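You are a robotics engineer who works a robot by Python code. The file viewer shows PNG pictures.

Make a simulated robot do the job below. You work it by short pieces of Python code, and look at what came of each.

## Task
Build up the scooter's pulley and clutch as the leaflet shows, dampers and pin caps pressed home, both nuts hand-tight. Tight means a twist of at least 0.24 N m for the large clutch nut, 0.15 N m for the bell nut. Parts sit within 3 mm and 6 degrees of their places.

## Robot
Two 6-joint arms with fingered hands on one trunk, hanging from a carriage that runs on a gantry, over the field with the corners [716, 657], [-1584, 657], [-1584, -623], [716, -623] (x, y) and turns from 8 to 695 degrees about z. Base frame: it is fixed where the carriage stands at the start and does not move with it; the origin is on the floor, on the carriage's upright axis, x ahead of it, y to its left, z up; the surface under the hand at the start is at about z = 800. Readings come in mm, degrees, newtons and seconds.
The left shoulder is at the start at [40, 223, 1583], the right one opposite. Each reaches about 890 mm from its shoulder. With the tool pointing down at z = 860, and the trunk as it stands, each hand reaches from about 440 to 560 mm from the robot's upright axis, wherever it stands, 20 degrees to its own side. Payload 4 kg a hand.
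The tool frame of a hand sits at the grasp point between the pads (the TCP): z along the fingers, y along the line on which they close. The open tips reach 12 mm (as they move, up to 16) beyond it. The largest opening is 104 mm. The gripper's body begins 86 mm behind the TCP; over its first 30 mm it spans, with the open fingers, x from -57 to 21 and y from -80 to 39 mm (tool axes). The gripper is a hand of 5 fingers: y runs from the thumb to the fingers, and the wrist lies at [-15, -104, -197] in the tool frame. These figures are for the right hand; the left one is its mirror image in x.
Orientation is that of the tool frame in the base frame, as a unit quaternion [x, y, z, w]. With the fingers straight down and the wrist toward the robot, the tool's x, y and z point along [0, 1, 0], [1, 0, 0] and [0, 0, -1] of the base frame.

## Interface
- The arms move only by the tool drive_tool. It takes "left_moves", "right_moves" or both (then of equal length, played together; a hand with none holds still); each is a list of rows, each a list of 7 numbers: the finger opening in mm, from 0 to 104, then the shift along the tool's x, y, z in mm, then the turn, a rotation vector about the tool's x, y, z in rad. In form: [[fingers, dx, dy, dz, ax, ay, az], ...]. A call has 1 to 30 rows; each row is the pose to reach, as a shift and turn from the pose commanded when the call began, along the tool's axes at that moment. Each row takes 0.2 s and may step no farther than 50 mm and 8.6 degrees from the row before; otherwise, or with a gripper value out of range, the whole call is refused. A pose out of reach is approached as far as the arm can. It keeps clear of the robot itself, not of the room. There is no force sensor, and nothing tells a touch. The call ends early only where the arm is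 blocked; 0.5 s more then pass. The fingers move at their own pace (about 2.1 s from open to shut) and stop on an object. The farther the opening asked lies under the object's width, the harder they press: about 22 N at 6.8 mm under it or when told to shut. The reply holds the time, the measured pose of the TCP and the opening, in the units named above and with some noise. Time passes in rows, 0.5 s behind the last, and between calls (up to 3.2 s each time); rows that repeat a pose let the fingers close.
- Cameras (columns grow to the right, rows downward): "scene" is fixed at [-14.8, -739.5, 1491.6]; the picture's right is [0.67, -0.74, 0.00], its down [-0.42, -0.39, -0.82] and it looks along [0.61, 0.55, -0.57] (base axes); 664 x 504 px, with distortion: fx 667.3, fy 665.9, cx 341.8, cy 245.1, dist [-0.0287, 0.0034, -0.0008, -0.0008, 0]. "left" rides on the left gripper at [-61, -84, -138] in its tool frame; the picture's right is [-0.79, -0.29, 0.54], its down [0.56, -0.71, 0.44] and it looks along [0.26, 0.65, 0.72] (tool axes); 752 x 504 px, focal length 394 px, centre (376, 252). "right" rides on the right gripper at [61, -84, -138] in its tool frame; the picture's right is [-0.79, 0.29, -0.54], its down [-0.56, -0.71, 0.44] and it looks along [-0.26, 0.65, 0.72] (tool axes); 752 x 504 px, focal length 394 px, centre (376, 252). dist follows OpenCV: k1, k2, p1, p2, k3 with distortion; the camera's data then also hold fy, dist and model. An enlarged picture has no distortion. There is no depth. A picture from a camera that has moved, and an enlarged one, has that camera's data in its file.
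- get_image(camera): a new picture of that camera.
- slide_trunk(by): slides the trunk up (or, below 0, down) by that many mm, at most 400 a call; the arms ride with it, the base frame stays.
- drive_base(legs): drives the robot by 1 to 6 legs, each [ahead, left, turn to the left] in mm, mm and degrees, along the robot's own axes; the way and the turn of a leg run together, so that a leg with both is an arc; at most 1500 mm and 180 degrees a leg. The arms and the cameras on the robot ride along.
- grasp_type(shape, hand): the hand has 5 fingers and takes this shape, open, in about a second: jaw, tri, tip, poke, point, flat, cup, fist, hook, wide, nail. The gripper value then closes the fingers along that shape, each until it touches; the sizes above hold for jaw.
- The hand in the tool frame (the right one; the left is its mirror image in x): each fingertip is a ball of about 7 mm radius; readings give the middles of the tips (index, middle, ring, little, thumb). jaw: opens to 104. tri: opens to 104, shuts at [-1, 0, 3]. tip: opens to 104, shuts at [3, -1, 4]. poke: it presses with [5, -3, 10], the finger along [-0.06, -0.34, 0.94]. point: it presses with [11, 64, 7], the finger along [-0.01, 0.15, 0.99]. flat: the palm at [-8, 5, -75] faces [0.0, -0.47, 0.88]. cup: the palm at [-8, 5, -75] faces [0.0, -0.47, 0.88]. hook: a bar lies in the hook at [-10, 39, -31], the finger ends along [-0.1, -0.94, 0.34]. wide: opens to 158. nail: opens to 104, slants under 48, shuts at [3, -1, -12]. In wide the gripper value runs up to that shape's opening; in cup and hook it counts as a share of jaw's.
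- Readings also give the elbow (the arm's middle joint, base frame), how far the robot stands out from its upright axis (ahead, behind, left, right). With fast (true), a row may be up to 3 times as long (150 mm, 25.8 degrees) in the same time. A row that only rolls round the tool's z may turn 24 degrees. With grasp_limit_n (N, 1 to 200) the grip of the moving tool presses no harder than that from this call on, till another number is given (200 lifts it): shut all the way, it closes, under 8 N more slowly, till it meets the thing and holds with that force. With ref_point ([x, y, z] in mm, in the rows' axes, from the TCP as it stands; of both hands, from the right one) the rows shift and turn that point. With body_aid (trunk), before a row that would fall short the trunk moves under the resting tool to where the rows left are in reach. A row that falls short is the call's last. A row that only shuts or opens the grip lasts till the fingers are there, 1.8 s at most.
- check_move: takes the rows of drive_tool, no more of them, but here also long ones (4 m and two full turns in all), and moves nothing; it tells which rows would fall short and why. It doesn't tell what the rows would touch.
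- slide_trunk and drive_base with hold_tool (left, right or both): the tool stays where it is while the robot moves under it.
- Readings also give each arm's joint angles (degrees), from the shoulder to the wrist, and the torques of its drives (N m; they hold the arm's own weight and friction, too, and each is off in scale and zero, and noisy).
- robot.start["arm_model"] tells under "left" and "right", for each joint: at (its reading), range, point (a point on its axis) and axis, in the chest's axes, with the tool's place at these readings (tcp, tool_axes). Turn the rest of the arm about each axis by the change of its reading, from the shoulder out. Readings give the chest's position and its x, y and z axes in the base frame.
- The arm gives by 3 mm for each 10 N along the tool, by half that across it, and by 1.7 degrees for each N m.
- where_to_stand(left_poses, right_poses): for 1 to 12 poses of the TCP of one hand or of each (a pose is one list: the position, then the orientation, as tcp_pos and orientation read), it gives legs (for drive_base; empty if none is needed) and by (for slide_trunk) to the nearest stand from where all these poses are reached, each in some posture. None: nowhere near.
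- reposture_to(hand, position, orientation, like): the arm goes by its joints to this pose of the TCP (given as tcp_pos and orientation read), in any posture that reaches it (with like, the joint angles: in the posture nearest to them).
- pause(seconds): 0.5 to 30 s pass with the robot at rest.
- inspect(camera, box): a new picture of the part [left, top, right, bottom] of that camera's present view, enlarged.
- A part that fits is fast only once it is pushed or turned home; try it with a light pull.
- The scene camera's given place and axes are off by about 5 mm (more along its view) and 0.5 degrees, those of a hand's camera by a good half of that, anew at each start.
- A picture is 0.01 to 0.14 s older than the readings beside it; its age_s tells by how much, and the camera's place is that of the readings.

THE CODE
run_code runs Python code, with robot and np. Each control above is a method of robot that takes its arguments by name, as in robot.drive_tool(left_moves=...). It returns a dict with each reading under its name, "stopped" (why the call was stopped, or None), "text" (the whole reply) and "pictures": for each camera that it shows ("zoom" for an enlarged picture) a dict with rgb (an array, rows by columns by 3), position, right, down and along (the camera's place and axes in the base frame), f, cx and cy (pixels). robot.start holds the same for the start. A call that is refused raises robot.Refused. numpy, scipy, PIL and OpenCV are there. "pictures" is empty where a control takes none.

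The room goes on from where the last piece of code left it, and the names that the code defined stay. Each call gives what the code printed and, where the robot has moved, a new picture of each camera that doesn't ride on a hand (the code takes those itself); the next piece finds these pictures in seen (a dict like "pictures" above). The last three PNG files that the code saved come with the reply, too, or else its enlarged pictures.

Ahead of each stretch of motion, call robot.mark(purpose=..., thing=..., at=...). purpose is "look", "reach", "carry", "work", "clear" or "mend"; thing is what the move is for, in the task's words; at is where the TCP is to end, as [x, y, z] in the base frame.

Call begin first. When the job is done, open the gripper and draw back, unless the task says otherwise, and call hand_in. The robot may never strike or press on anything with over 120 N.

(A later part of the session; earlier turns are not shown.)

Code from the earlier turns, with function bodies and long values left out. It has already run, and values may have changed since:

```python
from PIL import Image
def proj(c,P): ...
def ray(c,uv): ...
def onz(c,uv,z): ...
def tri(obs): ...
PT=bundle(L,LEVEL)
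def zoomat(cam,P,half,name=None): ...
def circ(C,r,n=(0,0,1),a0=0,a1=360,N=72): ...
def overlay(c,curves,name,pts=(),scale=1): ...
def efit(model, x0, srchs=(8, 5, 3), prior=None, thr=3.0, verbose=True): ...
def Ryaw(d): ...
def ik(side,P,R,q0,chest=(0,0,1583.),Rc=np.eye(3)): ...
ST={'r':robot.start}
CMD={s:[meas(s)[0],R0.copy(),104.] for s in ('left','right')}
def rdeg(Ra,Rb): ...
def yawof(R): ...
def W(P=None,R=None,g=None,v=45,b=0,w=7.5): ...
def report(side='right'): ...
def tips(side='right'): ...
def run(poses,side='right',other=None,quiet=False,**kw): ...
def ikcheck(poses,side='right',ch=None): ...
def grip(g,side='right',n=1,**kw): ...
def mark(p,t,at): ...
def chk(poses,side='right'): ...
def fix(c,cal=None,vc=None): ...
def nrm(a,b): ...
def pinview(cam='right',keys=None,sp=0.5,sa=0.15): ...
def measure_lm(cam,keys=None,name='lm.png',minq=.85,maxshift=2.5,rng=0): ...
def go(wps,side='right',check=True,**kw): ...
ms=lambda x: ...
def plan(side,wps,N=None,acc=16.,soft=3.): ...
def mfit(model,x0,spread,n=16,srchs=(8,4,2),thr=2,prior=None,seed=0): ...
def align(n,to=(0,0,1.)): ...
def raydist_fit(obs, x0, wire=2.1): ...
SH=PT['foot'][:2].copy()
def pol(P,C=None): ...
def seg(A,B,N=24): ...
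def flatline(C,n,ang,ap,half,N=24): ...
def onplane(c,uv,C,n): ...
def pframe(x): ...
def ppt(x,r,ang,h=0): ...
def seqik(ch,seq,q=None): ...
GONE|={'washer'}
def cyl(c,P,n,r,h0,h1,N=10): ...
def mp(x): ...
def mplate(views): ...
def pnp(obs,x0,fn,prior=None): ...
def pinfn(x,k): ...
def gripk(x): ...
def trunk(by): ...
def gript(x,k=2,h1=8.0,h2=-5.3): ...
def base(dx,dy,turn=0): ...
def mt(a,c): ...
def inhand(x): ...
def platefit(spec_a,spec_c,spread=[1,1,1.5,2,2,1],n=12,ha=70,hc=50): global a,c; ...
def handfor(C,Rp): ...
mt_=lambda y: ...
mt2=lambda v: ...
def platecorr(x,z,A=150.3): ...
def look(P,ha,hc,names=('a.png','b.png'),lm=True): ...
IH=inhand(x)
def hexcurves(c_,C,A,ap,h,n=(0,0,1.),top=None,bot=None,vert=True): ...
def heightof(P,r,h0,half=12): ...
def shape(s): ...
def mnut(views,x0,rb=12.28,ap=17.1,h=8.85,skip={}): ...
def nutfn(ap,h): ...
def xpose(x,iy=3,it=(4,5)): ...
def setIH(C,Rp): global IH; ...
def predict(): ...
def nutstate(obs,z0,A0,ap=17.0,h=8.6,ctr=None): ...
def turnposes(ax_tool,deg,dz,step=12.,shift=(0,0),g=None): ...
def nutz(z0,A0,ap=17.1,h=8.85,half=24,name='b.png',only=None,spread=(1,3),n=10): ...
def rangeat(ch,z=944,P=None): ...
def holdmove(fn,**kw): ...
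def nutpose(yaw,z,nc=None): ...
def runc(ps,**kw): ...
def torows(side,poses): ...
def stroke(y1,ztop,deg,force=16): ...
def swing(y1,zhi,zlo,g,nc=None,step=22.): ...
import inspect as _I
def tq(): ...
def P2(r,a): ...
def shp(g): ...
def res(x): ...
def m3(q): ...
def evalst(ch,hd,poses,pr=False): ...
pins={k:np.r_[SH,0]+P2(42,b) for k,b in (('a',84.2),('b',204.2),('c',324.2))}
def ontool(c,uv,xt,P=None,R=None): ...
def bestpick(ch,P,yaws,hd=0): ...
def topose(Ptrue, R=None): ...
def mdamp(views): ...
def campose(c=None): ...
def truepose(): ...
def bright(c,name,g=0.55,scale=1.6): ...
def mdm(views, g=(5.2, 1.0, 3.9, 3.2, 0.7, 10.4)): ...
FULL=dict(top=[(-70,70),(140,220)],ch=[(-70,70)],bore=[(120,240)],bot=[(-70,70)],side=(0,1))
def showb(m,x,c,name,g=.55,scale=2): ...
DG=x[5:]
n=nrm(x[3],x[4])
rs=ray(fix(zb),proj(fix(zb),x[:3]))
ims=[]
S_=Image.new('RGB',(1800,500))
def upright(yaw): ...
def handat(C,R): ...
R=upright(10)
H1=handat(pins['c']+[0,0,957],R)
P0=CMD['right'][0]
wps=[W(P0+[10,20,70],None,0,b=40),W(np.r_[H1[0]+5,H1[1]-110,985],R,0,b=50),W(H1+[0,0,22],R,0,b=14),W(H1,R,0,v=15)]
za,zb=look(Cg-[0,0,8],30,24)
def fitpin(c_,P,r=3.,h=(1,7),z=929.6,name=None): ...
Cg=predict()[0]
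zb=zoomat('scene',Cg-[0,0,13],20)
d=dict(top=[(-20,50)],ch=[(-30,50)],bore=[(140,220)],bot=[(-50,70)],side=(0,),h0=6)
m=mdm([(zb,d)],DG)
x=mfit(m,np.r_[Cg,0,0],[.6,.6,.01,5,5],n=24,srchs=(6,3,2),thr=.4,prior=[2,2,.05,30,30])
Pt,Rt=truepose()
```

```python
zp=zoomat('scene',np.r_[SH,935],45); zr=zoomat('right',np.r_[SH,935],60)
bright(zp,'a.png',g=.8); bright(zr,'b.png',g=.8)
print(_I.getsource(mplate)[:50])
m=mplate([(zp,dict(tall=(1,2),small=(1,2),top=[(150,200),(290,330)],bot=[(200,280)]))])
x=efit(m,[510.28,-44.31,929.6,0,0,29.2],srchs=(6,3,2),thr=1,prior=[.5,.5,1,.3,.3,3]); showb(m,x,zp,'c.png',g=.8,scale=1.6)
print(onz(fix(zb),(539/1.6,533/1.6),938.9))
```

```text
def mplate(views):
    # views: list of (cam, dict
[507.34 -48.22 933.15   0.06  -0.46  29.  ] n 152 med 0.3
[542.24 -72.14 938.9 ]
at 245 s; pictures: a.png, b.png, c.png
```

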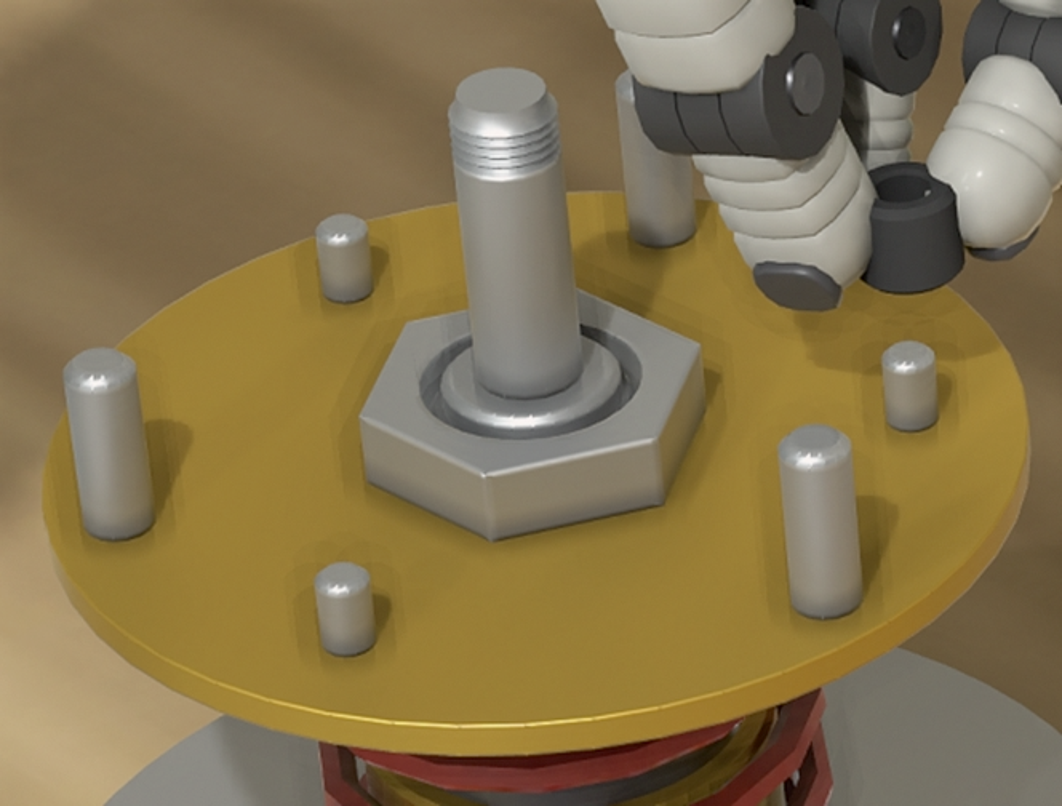

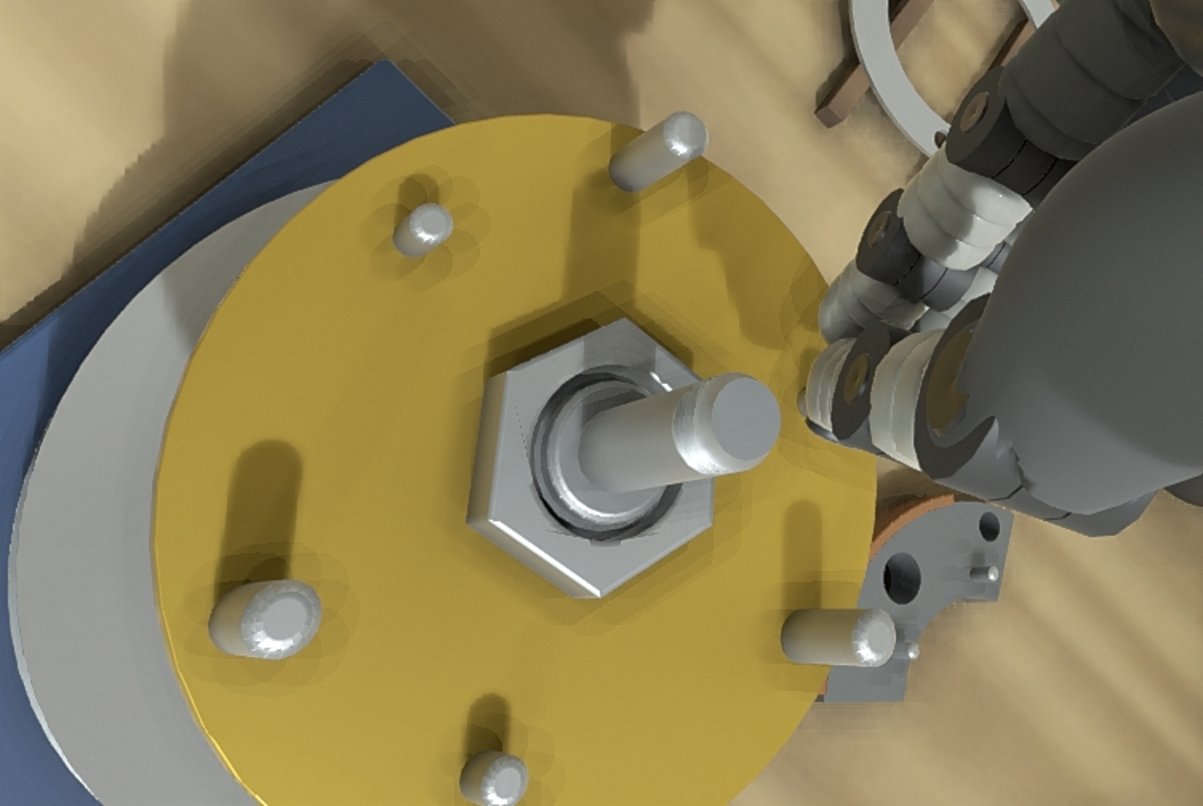

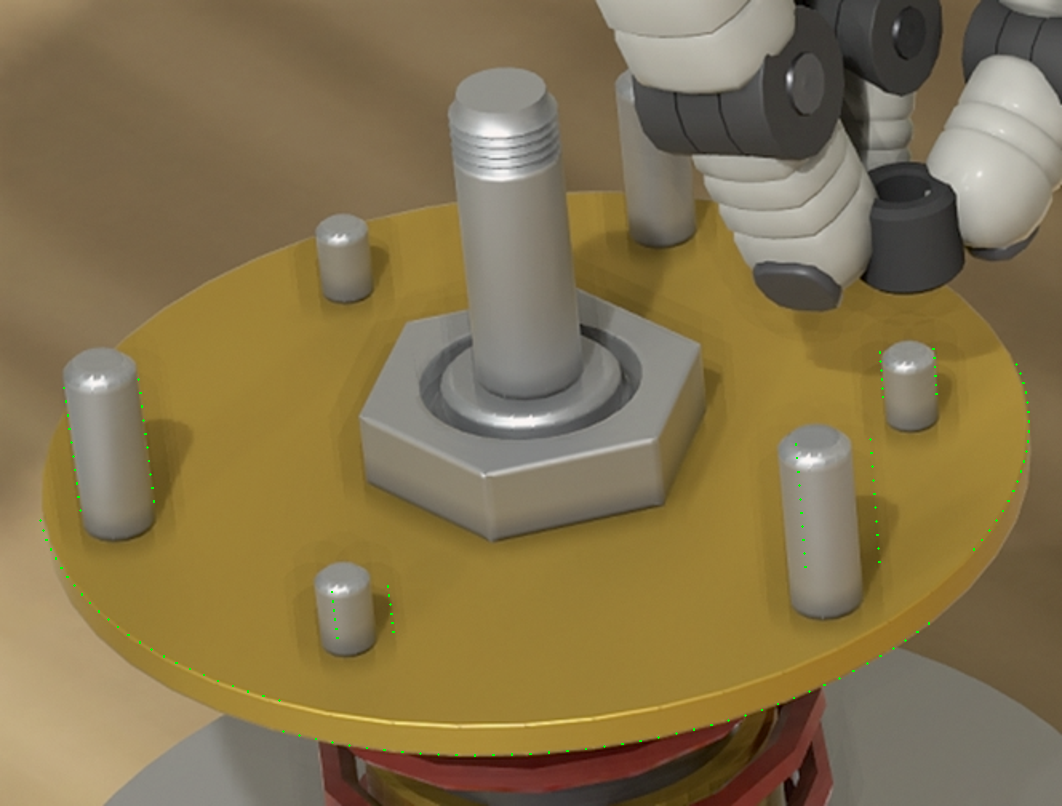

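```python
ob=[(zp,('t',1,21.3),(100,364)),(zp,('t',2,21.3),(815,440)),(zp,('s',0,9.3),(342,226)),(zp,('s',1,9.3),(343,575)),(zp,('s',2,9.3),(908,352)),
    (zr,('t',0,21.3),(688,134)),(zr,('t',1,21.3),(284,618)),(zr,('t',2,21.3),(874,637)),(zr,('s',0,9.3),(431,223)),(zr,('s',1,9.3),(506,779))]
ob=[(c_,k,np.array(uv)/1.6) for c_,k,uv in ob]
x=pnp(ob,np.array([510.28,-44.31,929.6,0,0,27.]),pinfn)
m=mplate([(zp,dict(tall=(1,2),small=(0,1,2),top=[(90,150),(330,350)],bot=[(200,280)])),(zr,dict(tall=(0,1,2),small=(0,1),top=[(10,80),(280,300)]))])
x=efit(m,x,srchs=(4,3,2),thr=1); showb(m,x,zp,'a.png',g=.8,scale=1.6); showb(m,x,zr,'b.png',g=.8,scale=1.6); XP=x.copy()
for i in range(3): print('tall',pinfn(x,('t',i,0)),'small',pinfn(x,('s',i,0)))
for k in (('t',1),('t',2),('s',0),('s',1)):
    Q,e=tri([(fix(c_),uv) for c_,kk,uv in ob if kk[:2]==k]); print(k,Q,np.round(e,2),Q[:2]-pinfn(x,k+(0,))[:2])
```

```text
pnp [510.59 -44.4  928.68  -0.08   0.01  25.66] 1.0
[510.44 -44.37 929.43  -0.08   0.04  25.68] n 276 med 0.23
tall [550.44 -19.69 929.47] small [517.25  -2.92 929.41]
tall [469.07 -22.07 929.36] small [471.15 -59.2  929.38]
tall [511.82 -91.35 929.46] small [542.93 -70.98 929.49]
('t', 1) [469.17 -22.11 950.03] [0.08 0.08] [ 0.1  -0.04]
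('t', 2) [511.83 -91.37 949.97] [0.23 0.23] [ 0.01 -0.02]
('s', 0) [517.42  -2.84 937.82] [0.11 0.11] [0.18 0.08]
('s', 1) [471.38 -59.14 937.86] [0.05 0.05] [0.23 0.05]
at 245 s; pictures: a.png, b.png
```

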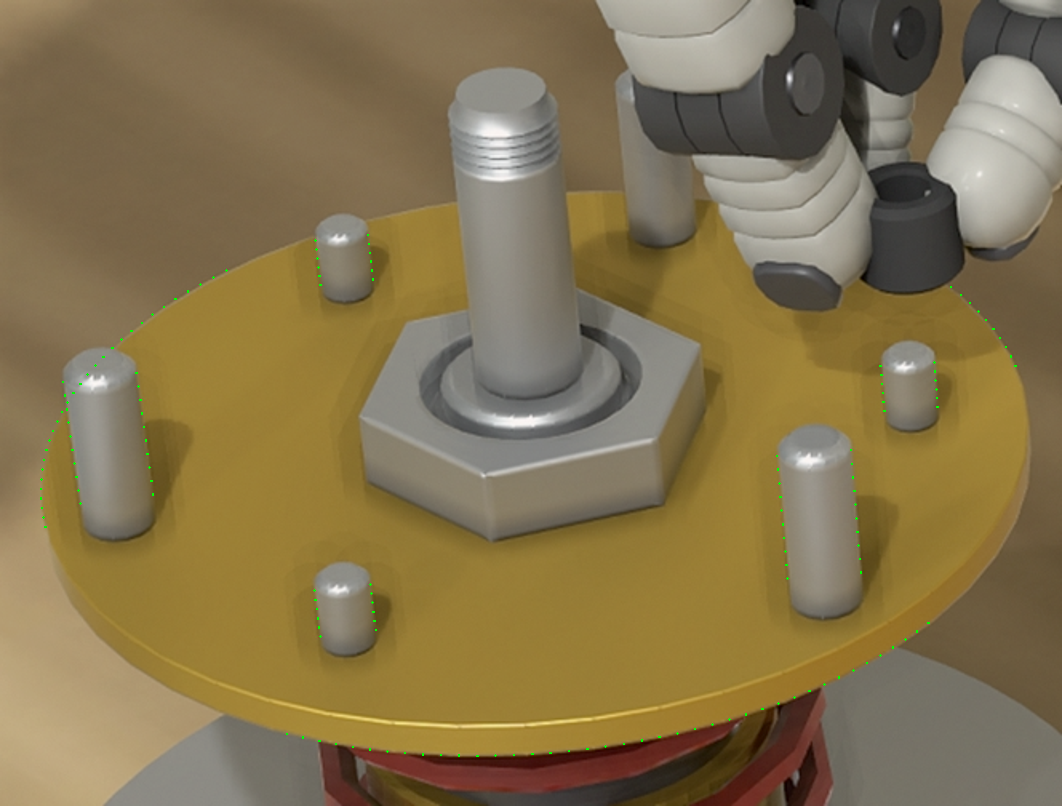

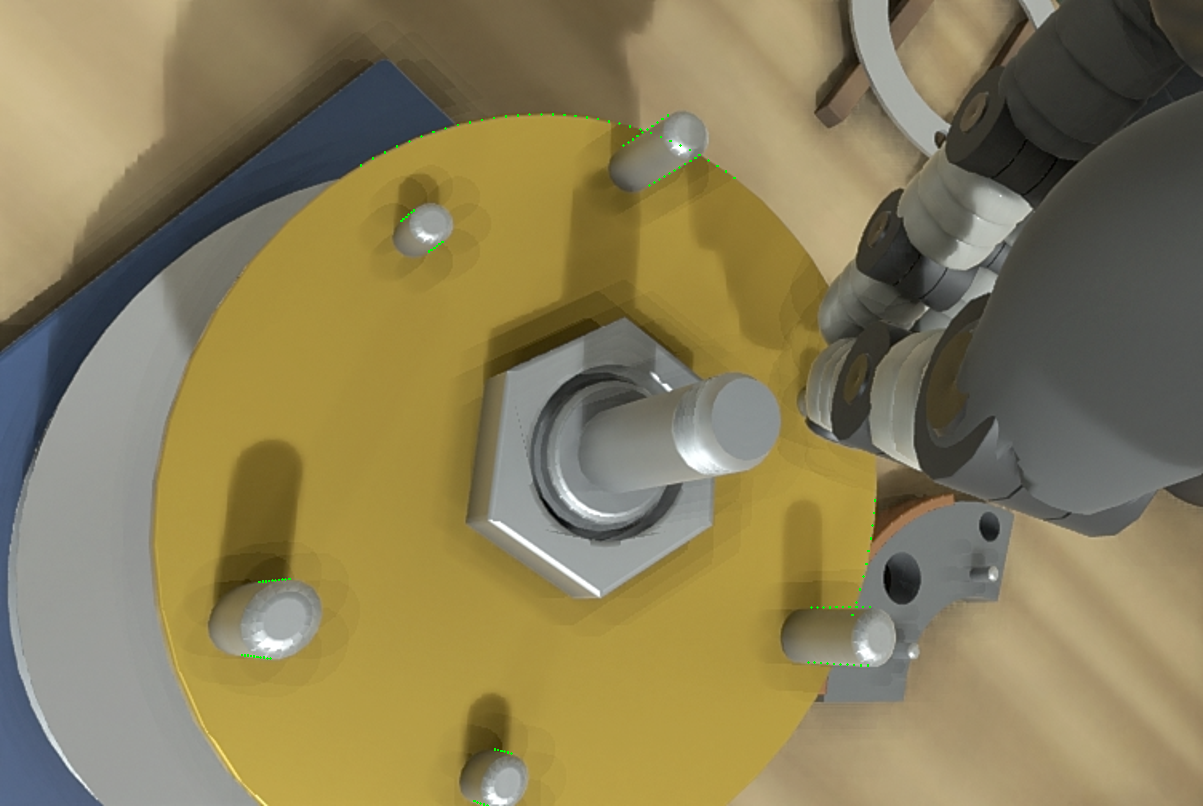

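```python
SH=np.array([510.36,-44.34]); ZP=929.43
pins={'a':np.array([517.3,-2.9,0]),'b':np.array([471.25,-59.17,0]),'c':np.array([542.95,-70.98,0])}
TALL=[np.array([550.44,-19.69,0]),np.array([469.12,-22.09,0]),np.array([511.82,-91.36,0])]
for i in range(3): PT['tp%d'%i]=TALL[i]+[0,0,950.0]
def corr(C,Cs,dR=np.eye(3)):
    Pm,Rm=campose(); Pn=np.asarray(Cs,float)+dR@(Pm-np.asarray(C,float))
    return CMD['right'][0]+(Pn-Pm),dR@CMD['right'][1]
Cd=np.array([544.85,-69.98,958.8]); setIH(Cd,align((0,0,1.),nrm(-.4,1.5)))
Pn,Rn=corr(Cd,pins['c']+[0,0,950.2])
go([W(Pn,Rn,0,v=6)])
def dmlook(d=None,half=18,spread=[.6,.6,.01,4,4]):
    Cg=predict()[0]; g=measure_lm('right',name=None,maxshift=4,rng=3,minq=.93)
    if g: pinview(sp=.8,sa=.12)
    pr=predict(); Cg=pr[0]; zb=zoomat('scene',Cg-[0,0,9],half)
    if d is None: d=dict(top=[(-20,50)],ch=[(-30,50)],bore=[(140,220)],bot=[(-50,70)],side=(0,),h0=6); d['in']=[(-40,40)]
    m=mdm([(zb,d)],DG); x=mfit(m,np.r_[Cg,pr[2],pr[3]],spread,n=16,srchs=(6,3,2),thr=.4,prior=[2,2,.03,30,30]); showb(m,x,zb,'b.png',scale=1.6); print('pred',pr); return x,zb
x,zb=dmlook(); print(tips()[[0,1,4]].tolist())
```

```text
right t 246.3 tcp [544.  -65.9 952. ] err [-0.26 -2.26  2.47] rot err [ 0.29 -0.12 -0.08] yaw 9.8 w 0.1 stopped None
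view r120 5 [ 0.15  1.14  0.63 -0.02  0.   -0.1 ] rms 0.027441425807971993
  score 0.78 [542.09 -71.   949.99  -1.08   0.26]
  score 0.77 [542.08 -71.02 950.    -1.17   0.3 ]
  score 0.77 [542.09 -71.02 950.    -1.12   0.33]
pred (array([542.18, -70.98, 950.  ]), np.float64(-0.004479442997208685), np.float64(-0.42308325229386107), np.float64(1.484448227503759))
[[4.8, -1.2, 3.4], [-10.4, 5.1, 3.6], [2.1, -11.6, 3.0]]
at 246 s; pictures: scene, b.png
```

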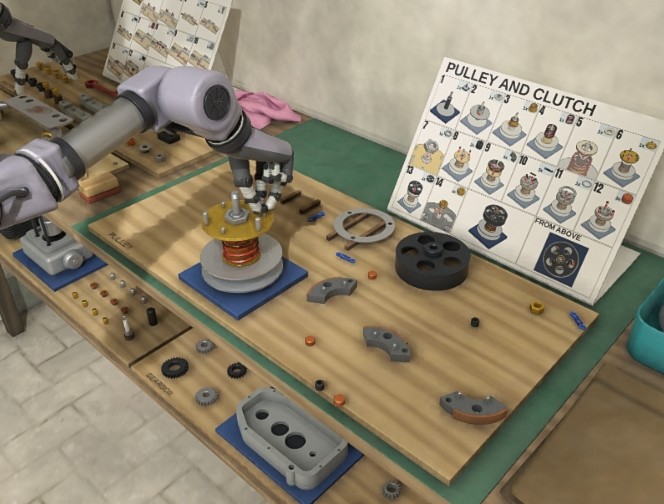

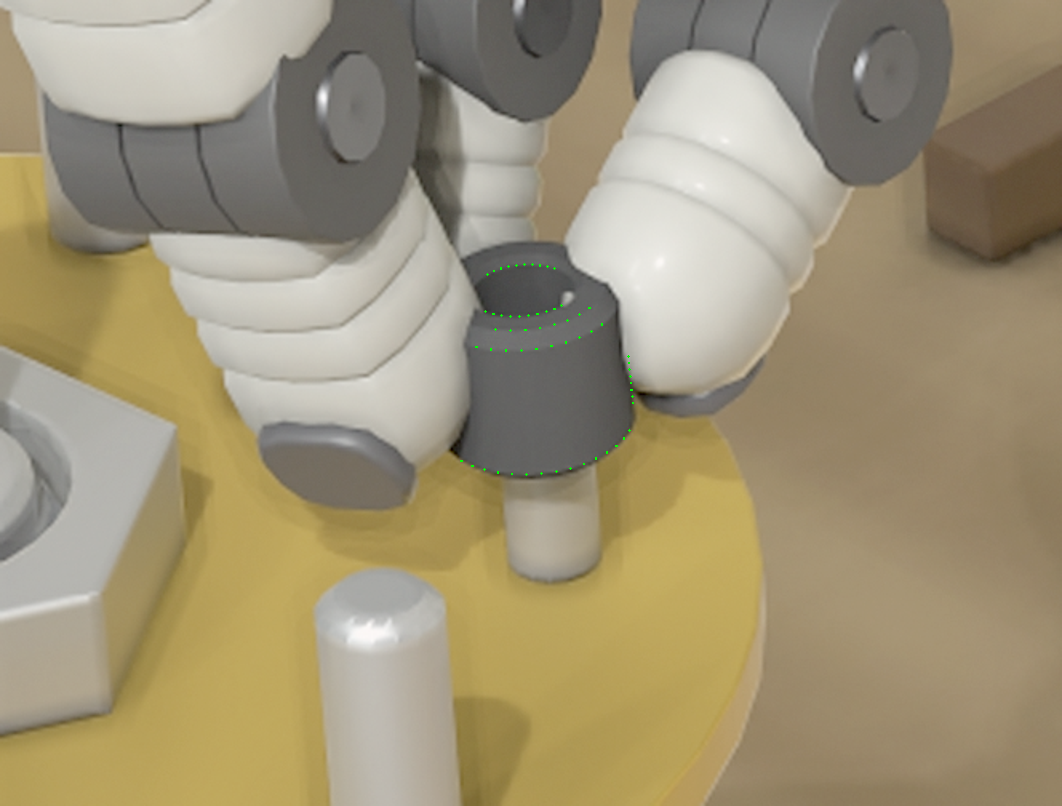

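```python
Pn,Rn=corr(x[:3],pins['c']+[0,0,949.6])
go([W(Pn,Rn,0,v=2),W(Pn-[0,0,10.3],Rn,0,v=3)])
x,zb=dmlook(spread=[.6,.6,.01,4,4]); print(tips()[[0,1,4]].tolist(),tq())
zb2=zoomat('scene',pins['c']+[0,0,936],18); bright(zb2,'a.png')
```

```text
right t 247.7 tcp [545.4 -63.5 942.4] err [0.29 0.12 3.56] rot err [ 0.38 -0.2  -0.23] yaw 9.6 w 0.1 stopped None
view r121 4 [-0.29  0.3  -0.87  0.1   0.05 -0.01] rms 0.025509672234003352
  score 0.86 [543.29 -71.24 941.75  -1.26  -2.1 ]
  score 0.86 [543.29 -71.24 941.75  -1.28  -2.12]
  score 0.86 [543.3  -71.22 941.75  -1.16  -2.16]
pred (array([543.34, -70.55, 941.74]), np.float64(0.02281960189595528), np.float64(-0.4129159107637118), np.float64(1.3661225055577528))
[[4.7, -1.5, 3.3], [-10.4, 5.1, 3.6], [1.8, -11.9, 4.3]] [2.34, 3.21, 2.44, 6.54, -0.88, 0.56, -0.13]
at 248 s; pictures: scene, b.png, a.png
```

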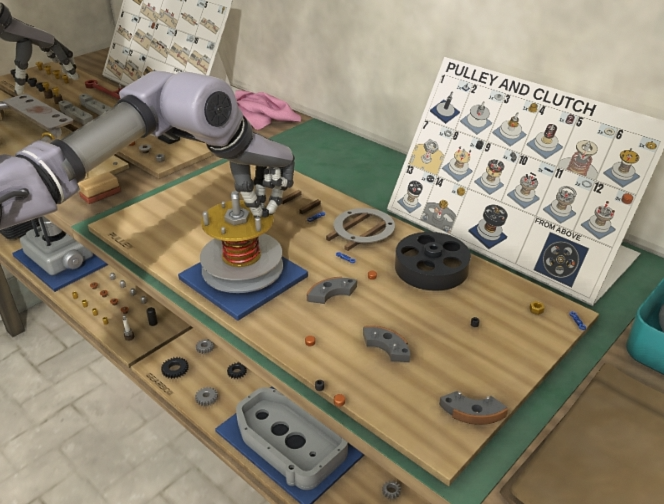

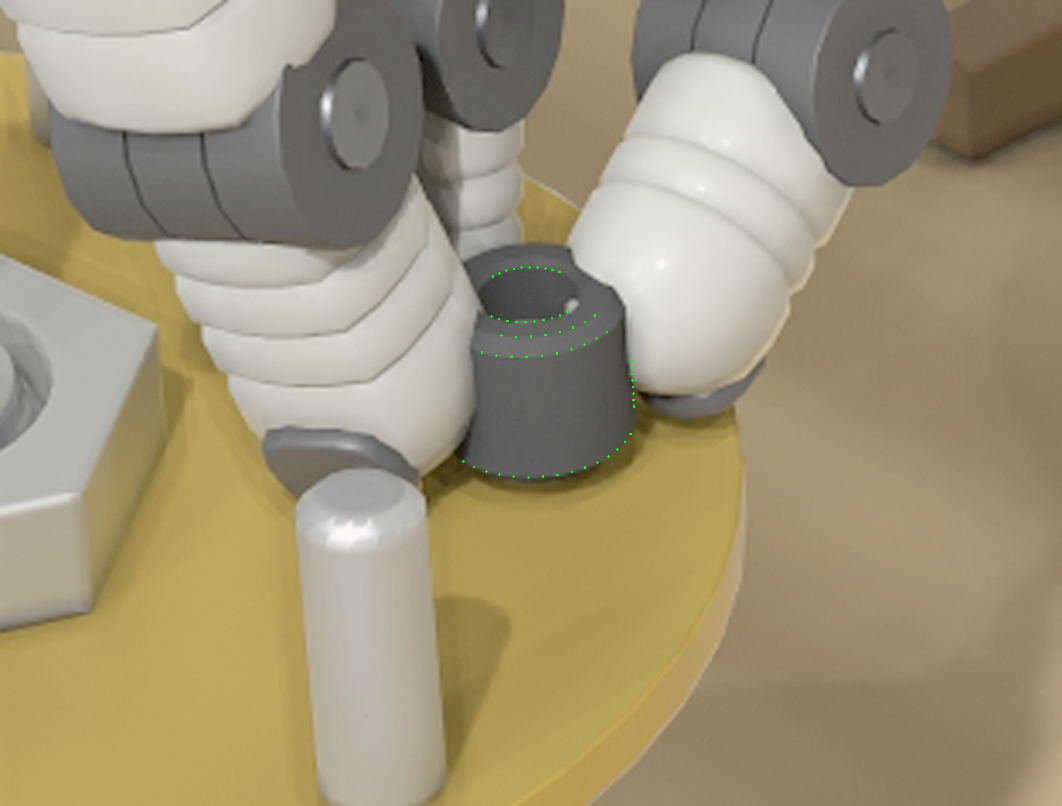

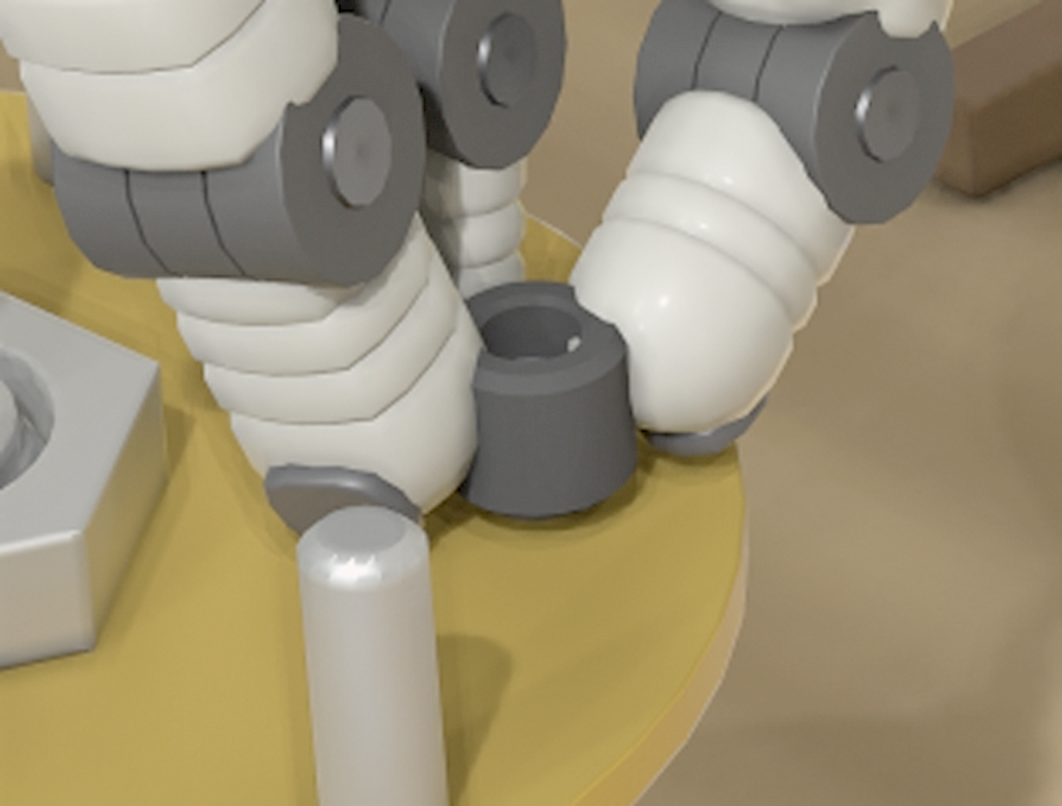

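```python
mark('work','damper',CMD['right'][0]-[0,0,2])
P0=CMD['right'][0]
go([W(P0-[0,0,4.5],None,0,v=2)],grasp_limit_n=12)
def dmz(k,d=None,half=18,z0=941.,name='b.png'):
    zb=zoomat('scene',pins[k]+[0,0,936],half)
    if d is None: d=dict(top=[(-20,50)],ch=[(-30,50)],bore=[(140,220)],bot=[(-50,70)],side=(0,),h0=6); d['in']=[(-40,40)]
    m=mdm([(zb,d)],DG); x=mfit(m,np.r_[pins[k][:2],z0,0,0],[.01,.01,.8,.5,.5],n=16,srchs=(6,3,2),thr=.4,prior=[.02,.02,5,2,2]); showb(m,x,zb,name,scale=1.6); return x
x=dmz('c'); print(tips()[[0,1,4]].tolist(),tq(),campose()[0])
```

```text
right t 248.4 tcp [545.4 -63.8 942. ] err [ 0.29 -0.18  7.66] rot err [ 0.38 -0.2  -0.23] yaw 9.6 w 0.1 stopped None
  score 0.80 [542.95 -71.51 941.81  -1.42  -1.32]
  score 0.79 [542.95 -71.52 941.81  -1.4   -1.35]
  score 0.79 [542.96 -71.49 941.79  -1.45  -1.3 ]
[[4.7, -1.5, 3.3], [-10.4, 5.1, 3.6], [1.8, -11.9, 4.3]] [0.41, 2.98, 2.48, 2.89, -0.54, 0.26, -0.16] [545.44 -64.1  943.55]
at 248 s; pictures: scene, b.png
```

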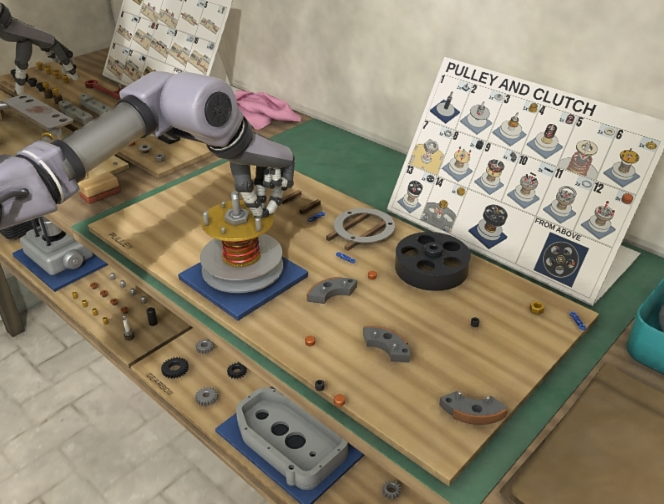

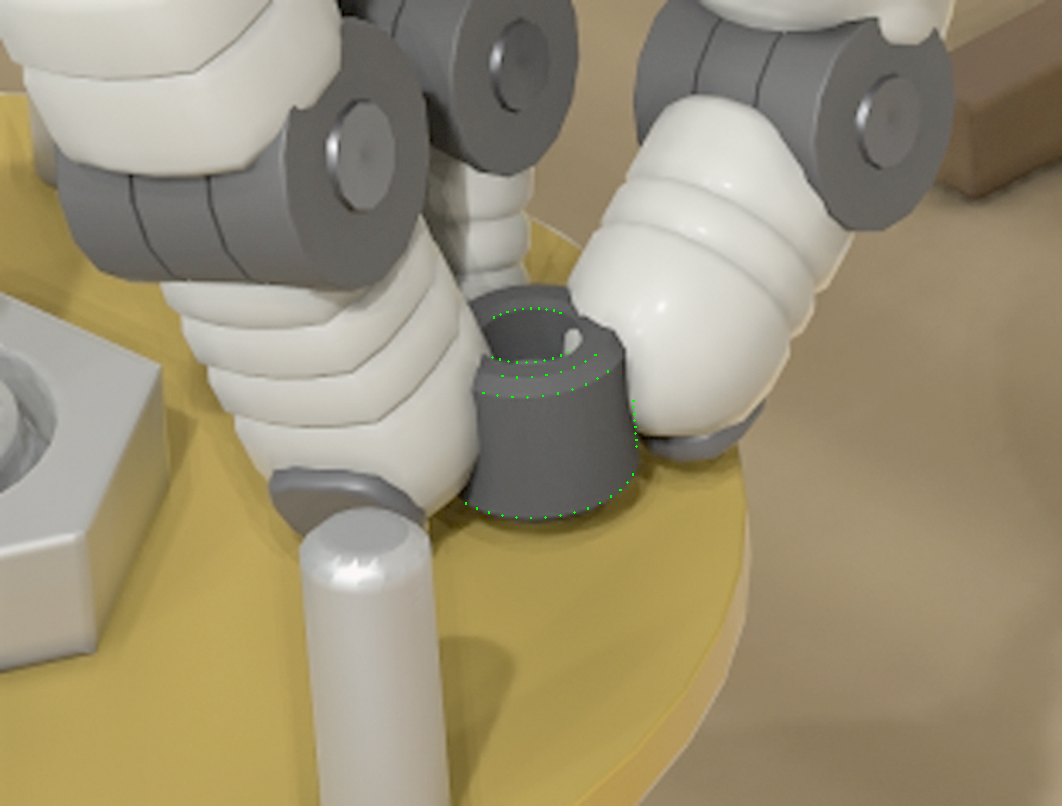

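```python
mark('clear','damper',CMD['right'][0]+[0,0,50])
P0,R_,_=CMD['right']; P0=P0.copy()
run([(P0+[0,0,6],R_,20)],quiet=True); grip(20,quiet=True) if ST['r']['right_grip_width']<15 else None
report()
PT['dm3']=np.array([421.38,-302.33,824.1])
mark('reach','damper',PT['dm3'])
hov=np.r_[PT['dm3'][:2]+[0,-3],885]
go([W(P0+[0,-4,52],R_,20,b=25),W(np.array([500,-190,985.]),Ryaw(0),20,b=60),W(hov,Ryaw(-10),20)])
shape('tip')
print(dmz('c',FULL,name='c.png'))
za,zb=look(PT['dm3'],50,50)
```

```text
right t 249.9 tcp [545.3 -63.7 942.1] err [ 0.19 -0.08  1.76] rot err [ 0.38 -0.19 -0.07] yaw 9.8 w 27.8 stopped None
right hand would fall short: row 5, 6, 7, 8, 9, 10, 11, 12, 13 (row 5: the arm can't take that pose from this posture; short by 4.0 mm and 0.0 degrees; another posture of the arm reaches the last pose; with body_aid the robot looks for a place from which the rows are in reach)
Traceback (most recent call last):
  File "code171", line 8, in <module>
    go([W(P0+[0,-4,52],R_,20,b=25),W(np.array([500,-190,985.]),Ryaw(0),20,b=60),W(hov,Ryaw(-10),20)])
    ~~^^^^^^^^^^^^^^^^^^^^^^^^^^^^^^^^^^^^^^^^^^^^^^^^^^^^^^^^^^^^^^^^^^^^^^^^^^^^^^^^^^^^^^^^^^^^^^^
  File "code48", line 6, in go
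    if 'every row' not in t: print(t); raise Exception('out of reach')
                                       ^^^^^^^^^^^^^^^^^^^^^^^^^^^^^^^
Exception: out of reach
at 250 s; pictures: scene
```

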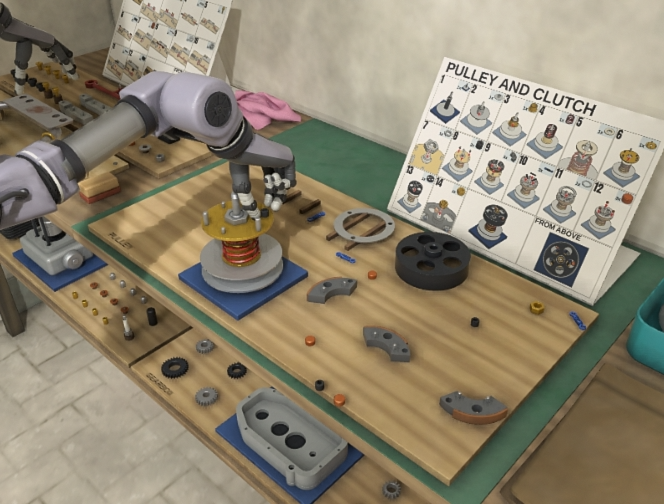

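```python
def pathq(wps):
    ps=plan('right',wps); q=np.array(ST['r']['right_joint angles']); ch=np.array(ST['r']['chest position'])
    for P,R,g in ps:
        q,e=ik('right',P,R,q,ch); print(np.round(P),round(yawof(R)),np.round(q),round(e,1))
    print(chk(ps))
P0=CMD['right'][0].copy()
pathq([W(P0+[0,-4,52],R_,20,b=25),W(np.array([500,-190,985.]),Ryaw(0),20,b=60),W(hov,Ryaw(-10),20)])
```

```text
[545. -64. 947.] 10 [-24.  12.   0. 125.   7. -65.  -5.] 0.0
[545. -66. 968.] 10 [-24.  14.   0. 128.   7. -69.  -3.] 0.0
[538. -87. 991.] 8 [-27.  25.   0. 132.  12. -68.   7.] 0.0
[ 523. -126.  989.] 5 [-38.  44.   0. 130.  14. -53.  28.] 0.0
[ 508. -165.  984.] 2 [-59.  74.   0. 121. -10. -30.  80.] 0.5
[ 490. -201.  970.] -1 [-62.  75.   0. 113. -23. -24.  97.] 12.0
[ 471. -232.  949.] -4 [-66.  79.   0. 103. -45. -19. 125.] 11.1
[ 452. -260.  924.] -6 [-66.  79.   0.  94. -69. -14. 152.] 4.1
[ 438. -282.  906.] -8 [-63.  76.   0.  88. -88. -10. 171.] 0.0
[ 429. -294.  895.] -9 [-60.  72.   0.  86. -92.  -8. 172.] 3.7
[ 424. -301.  889.] -10 [-59.  70.   0.  84. -93.  -7. 172.] 6.0
[ 422. -304.  886.] -10 [-58.  70.   0.  84. -94.  -7. 172.] 7.2
[ 421. -305.  885.] -10 [-58.  69.   0.  83. -94.  -6. 172.] 7.5
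right hand would fall short: row 6, 7, 8, 9, 10, 11, 12, 13 (row 6: the arm can't take that pose from this posture; short by 42.0 mm and 3.0 degrees; another posture of the arm reaches the last pose; with body_aid the robot looks for a place from which the rows are in reach)
at 250 s; pictures: scene
```

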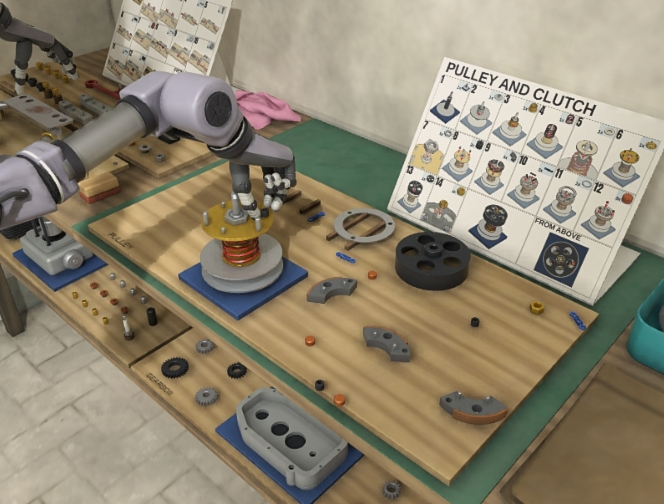

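```python
hov=np.r_[PT['dm3'][:2]+[0,-3],865]
wps=[W(P0+[2,-4,42],R_,20,b=22),W(np.array([560,-170,955.]),Ryaw(-5),20,b=50),W(np.array([490,-270,885.]),Ryaw(-20),20,b=50),W(hov,Ryaw(-25),20)]
pathq(wps)
```

```text
[545. -64. 948.] 10 [-24.  12.   0. 125.   7. -65.  -5.] 0.0
[547. -68. 970.] 10 [-24.  14.   0. 128.   8. -69.  -3.] 0.0
[551. -99. 974.] 5 [-26.  25.   0. 127.  12. -64.  10.] 0.0
[ 555. -140.  962.] -1 [-29.  36.   0. 122.  15. -54.  23.] 0.0
[ 549. -180.  946.] -7 [-33.  43.   0. 116.  15. -45.  35.] 0.0
[ 530. -213.  925.] -11 [-37.  46.   0. 111.  12. -38.  44.] 0.0
[ 508. -244.  904.] -16 [-39.  47.   0. 105.   7. -32.  52.] 0.0
[ 481. -271.  885.] -21 [-43.  47.   0. 100.   1. -27.  62.] 0.0
[ 453. -289.  874.] -23 [-46.  48.   0.  95.  -6. -21.  72.] 0.0
[ 436. -298.  869.] -24 [-49.  49.   0.  93. -13. -18.  81.] 0.0
[ 427. -302.  867.] -25 [-50.  49.   0.  91. -17. -17.  86.] 0.0
[ 423. -305.  865.] -25 [-50.  50.   0.  90. -20. -16.  89.] 0.0
[ 421. -305.  865.] -25 [-50.  50.   0.  90. -21. -16.  90.] 0.0
every row is in reach
at 250 s; pictures: scene
```

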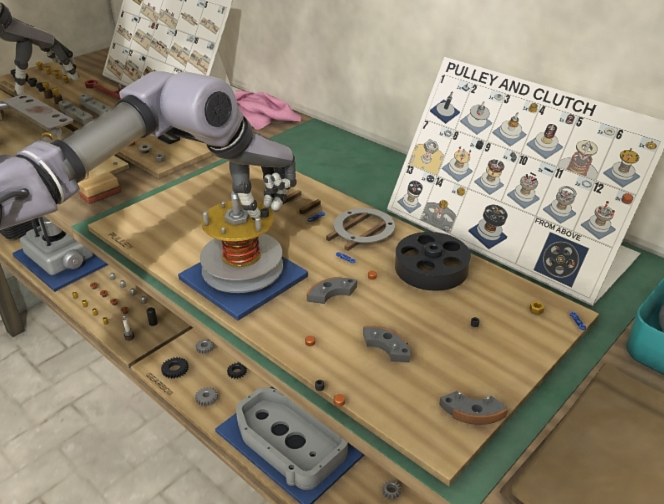

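```python
go(wps)
shape('tip')
za,zb=look(PT['dm3'],50,50)
zc=zoomat('scene',pins['c']+[0,0,936],30,'c.png')
```

```text
right t 253.1 tcp [ 422.1 -305.6  866.1] err [ 0.72 -0.27  1.1 ] rot err [ 0.32 -0.07 -0.16] yaw -25.2 w 21.7 stopped None
tip [[11.1, 56.9, 2.9], [-9.7, -3.4, -45.5], [-25.7, -6.4, -55.9], [-42.2, -9.6, -62.2], [-0.3, -58.7, 2.3]] 94.2
view r126 4 [ 0.37 -0.39  0.1   0.01  0.07  0.05] rms 0.049598203255966394
at 259 s; pictures: scene, a.png, b.png, c.png
```

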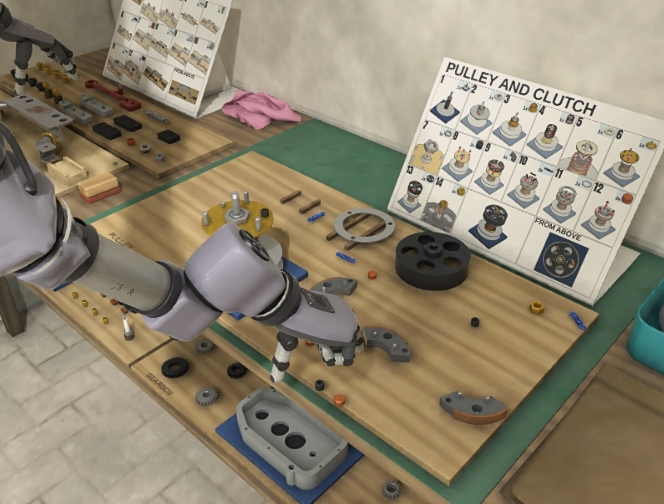

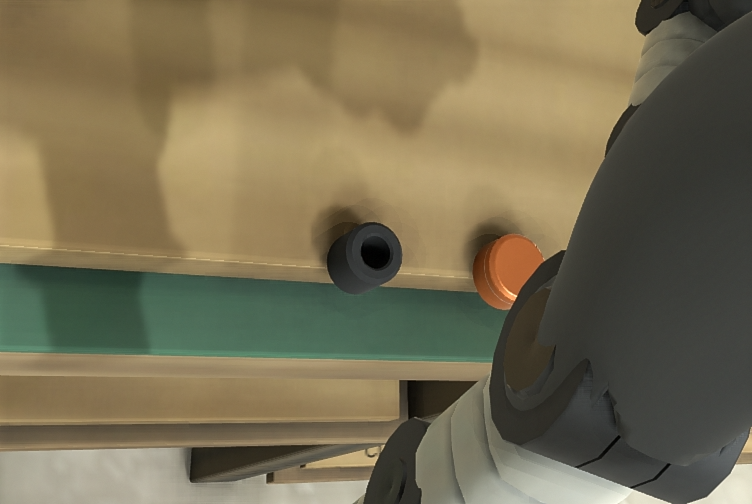

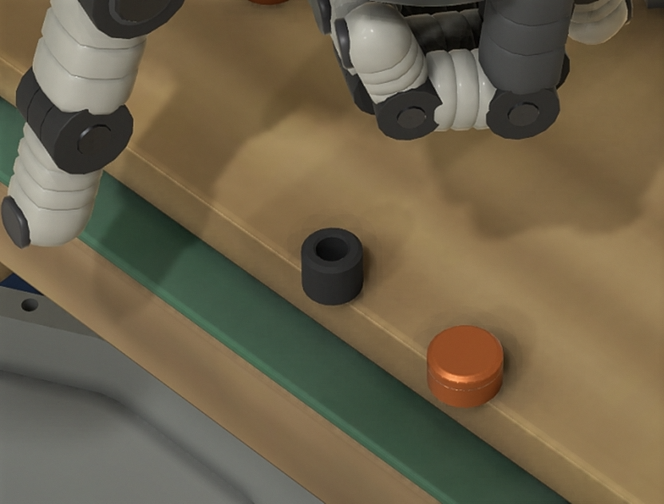

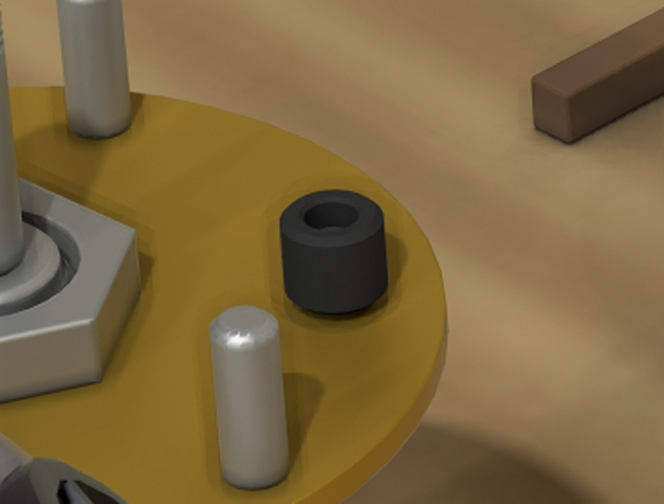

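```python
def mcap(views):
    def m(x):
        C=np.array(x[:3]); n=np.array([0,0,1.]); o=[]
        for c_,d in views:
            v=fix(c_)['position']-C; vb=np.degrees(np.arctan2(v[1],v[0]))
            for a0,a1 in d.get('far',()): o.append((c_,circ(C,x[5],a0=vb+a0,a1=vb+a1,N=14)))
            for a0,a1 in d.get('bot',()): o.append((c_,circ(C-x[4]*n,x[3],a0=vb+a0,a1=vb+a1,N=18)))
            cy=cyl(c_,C,n,x[3],-x[4]+1,-2,N=6)
            for s_ in d.get('side',()): o.append(cy[s_])
        return o
    return m
C3=onz(fix(zb),(465,352),821.8); print(C3)
ca_=zoomat('right',C3-[0,0,3],18); cb_=zoomat('scene',C3-[0,0,3],18)
m=mcap([(cb_,dict(far=[(130,230)],bot=[(-70,70)],side=(0,1))),(ca_,dict(bot=[(-70,20)],side=(0,),far=[(215,250)]))])
x=efit(m,np.r_[C3,7.5,8,6.7],srchs=(8,4,2),thr=1); showb(m,x,ca_,'c.png',g=.9,scale=1); PT['cap3']=x[:3].copy(); CAPG=x[3:]
NCT=np.array([3.,-1.,0]); R=Ryaw(-25)
T=np.r_[PT['dm3'][:2],826.6]-R@(NCT+[0,-.7,0]); Pc=topose(T); print(Pc,T)
go([W(Pc+[0,0,16],R,30,b=8),W(Pc,R,24,v=8)])
za,zb=look(PT['dm3'],28,28); print(truepose()[0]-T,tips()[[0,1,4]].tolist())
```

```text
[ 421.11 -338.66  821.8 ]
[ 421.49 -338.31  820.34    7.48    6.76    7.5 ] n 77 med 0.21
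[ 421.87 -305.45  825.5 ] [ 421.65 -305.77  826.6 ]
right t 265.0 tcp [ 422.  -304.6  824.7] err [ 0.13  0.85 -0.8 ] rot err [0.19 0.12 0.09] yaw -24.9 w 24.1 stopped None
view r127 2 [-0.83  0.11 -0.42  0.    0.05  0.08] rms 0.04176000316417817
[-0.43  0.22 -0.82] [[6.7, 15.6, 4.4], [-10.3, -3.7, -47.9], [-0.3, -17.5, 2.3]]
at 265 s; pictures: scene, c.png, a.png, b.png
```

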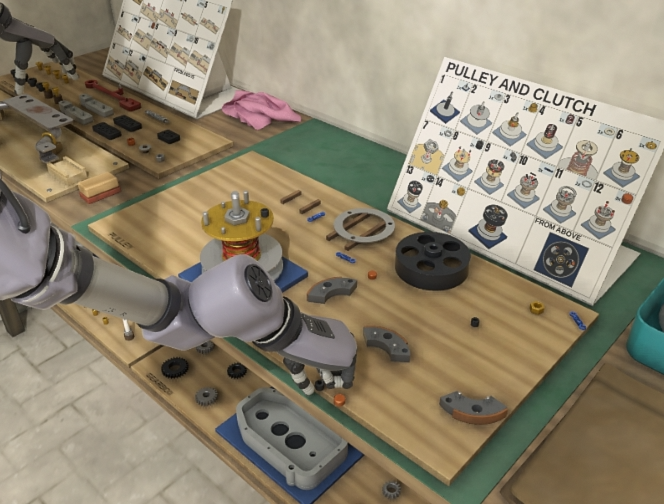

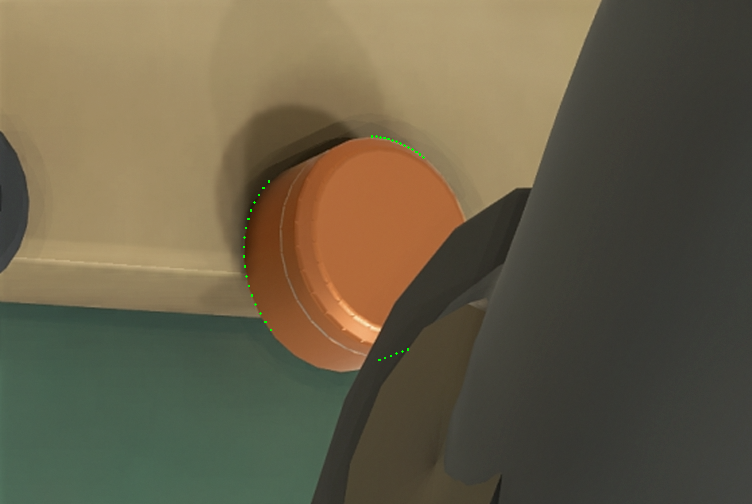

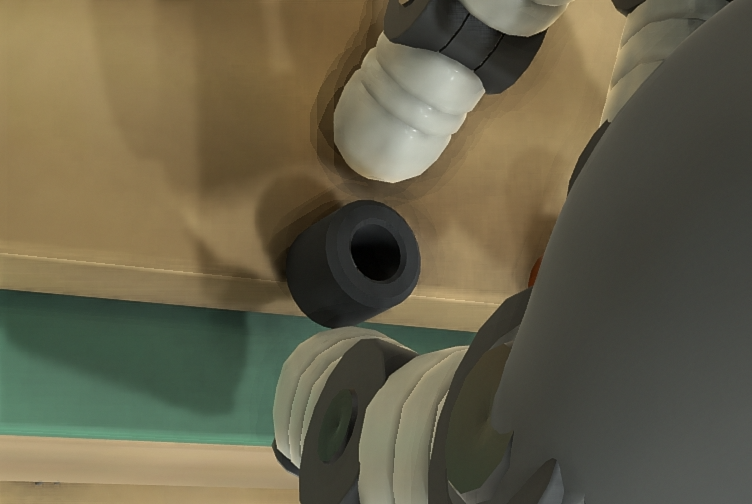

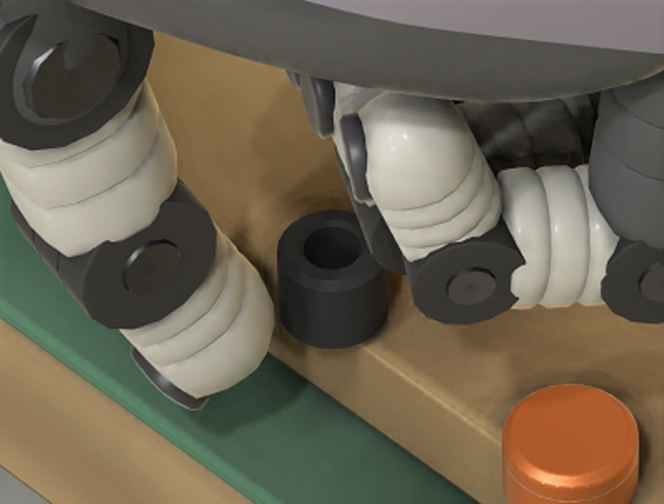

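```python
PT['cap3']=np.array([421.5,-338.3,821.4])
grip(0,grasp_limit_n=6); print(tips()[[0,4]].tolist())
GONE.add('dm3')
mark('carry','damper',pins['b']+[0,0,941])
P0=CMD['right'][0]
go([W(P0+[0,0,18],None,0,v=8)])
Pt,Rt=campose(); Cg=Pt+Rt@np.array([3,-1,1.2])
za,zb=look(Cg-[0,0,4],16,16); bright(za,'a.png'); bright(zb,'b.png'); print(tips()[[0,4]].tolist())
```

```text
right t 266.5 tcp [ 422.2 -304.8  825. ] err [ 0.33  0.65 -0.5 ] rot err [ 0.25  0.03 -0.07] yaw -25.1 w 6.5 stopped None
[[5.9, 8.6, 3.6], [-0.5, -9.7, 2.7]]
right t 267.6 tcp [ 421.7 -306.8  844.4] err [-0.17 -1.35  0.9 ] rot err [ 0.19  0.12 -0.07] yaw -25.1 w 6.6 stopped None
view r129 2 [ 0.38  0.32  0.04  0.   -0.    0.02] rms 0.014979845167801868
[[5.9, 8.6, 3.6], [-1.1, -10.7, 2.9]]
at 268 s; pictures: scene, a.png, b.png
```

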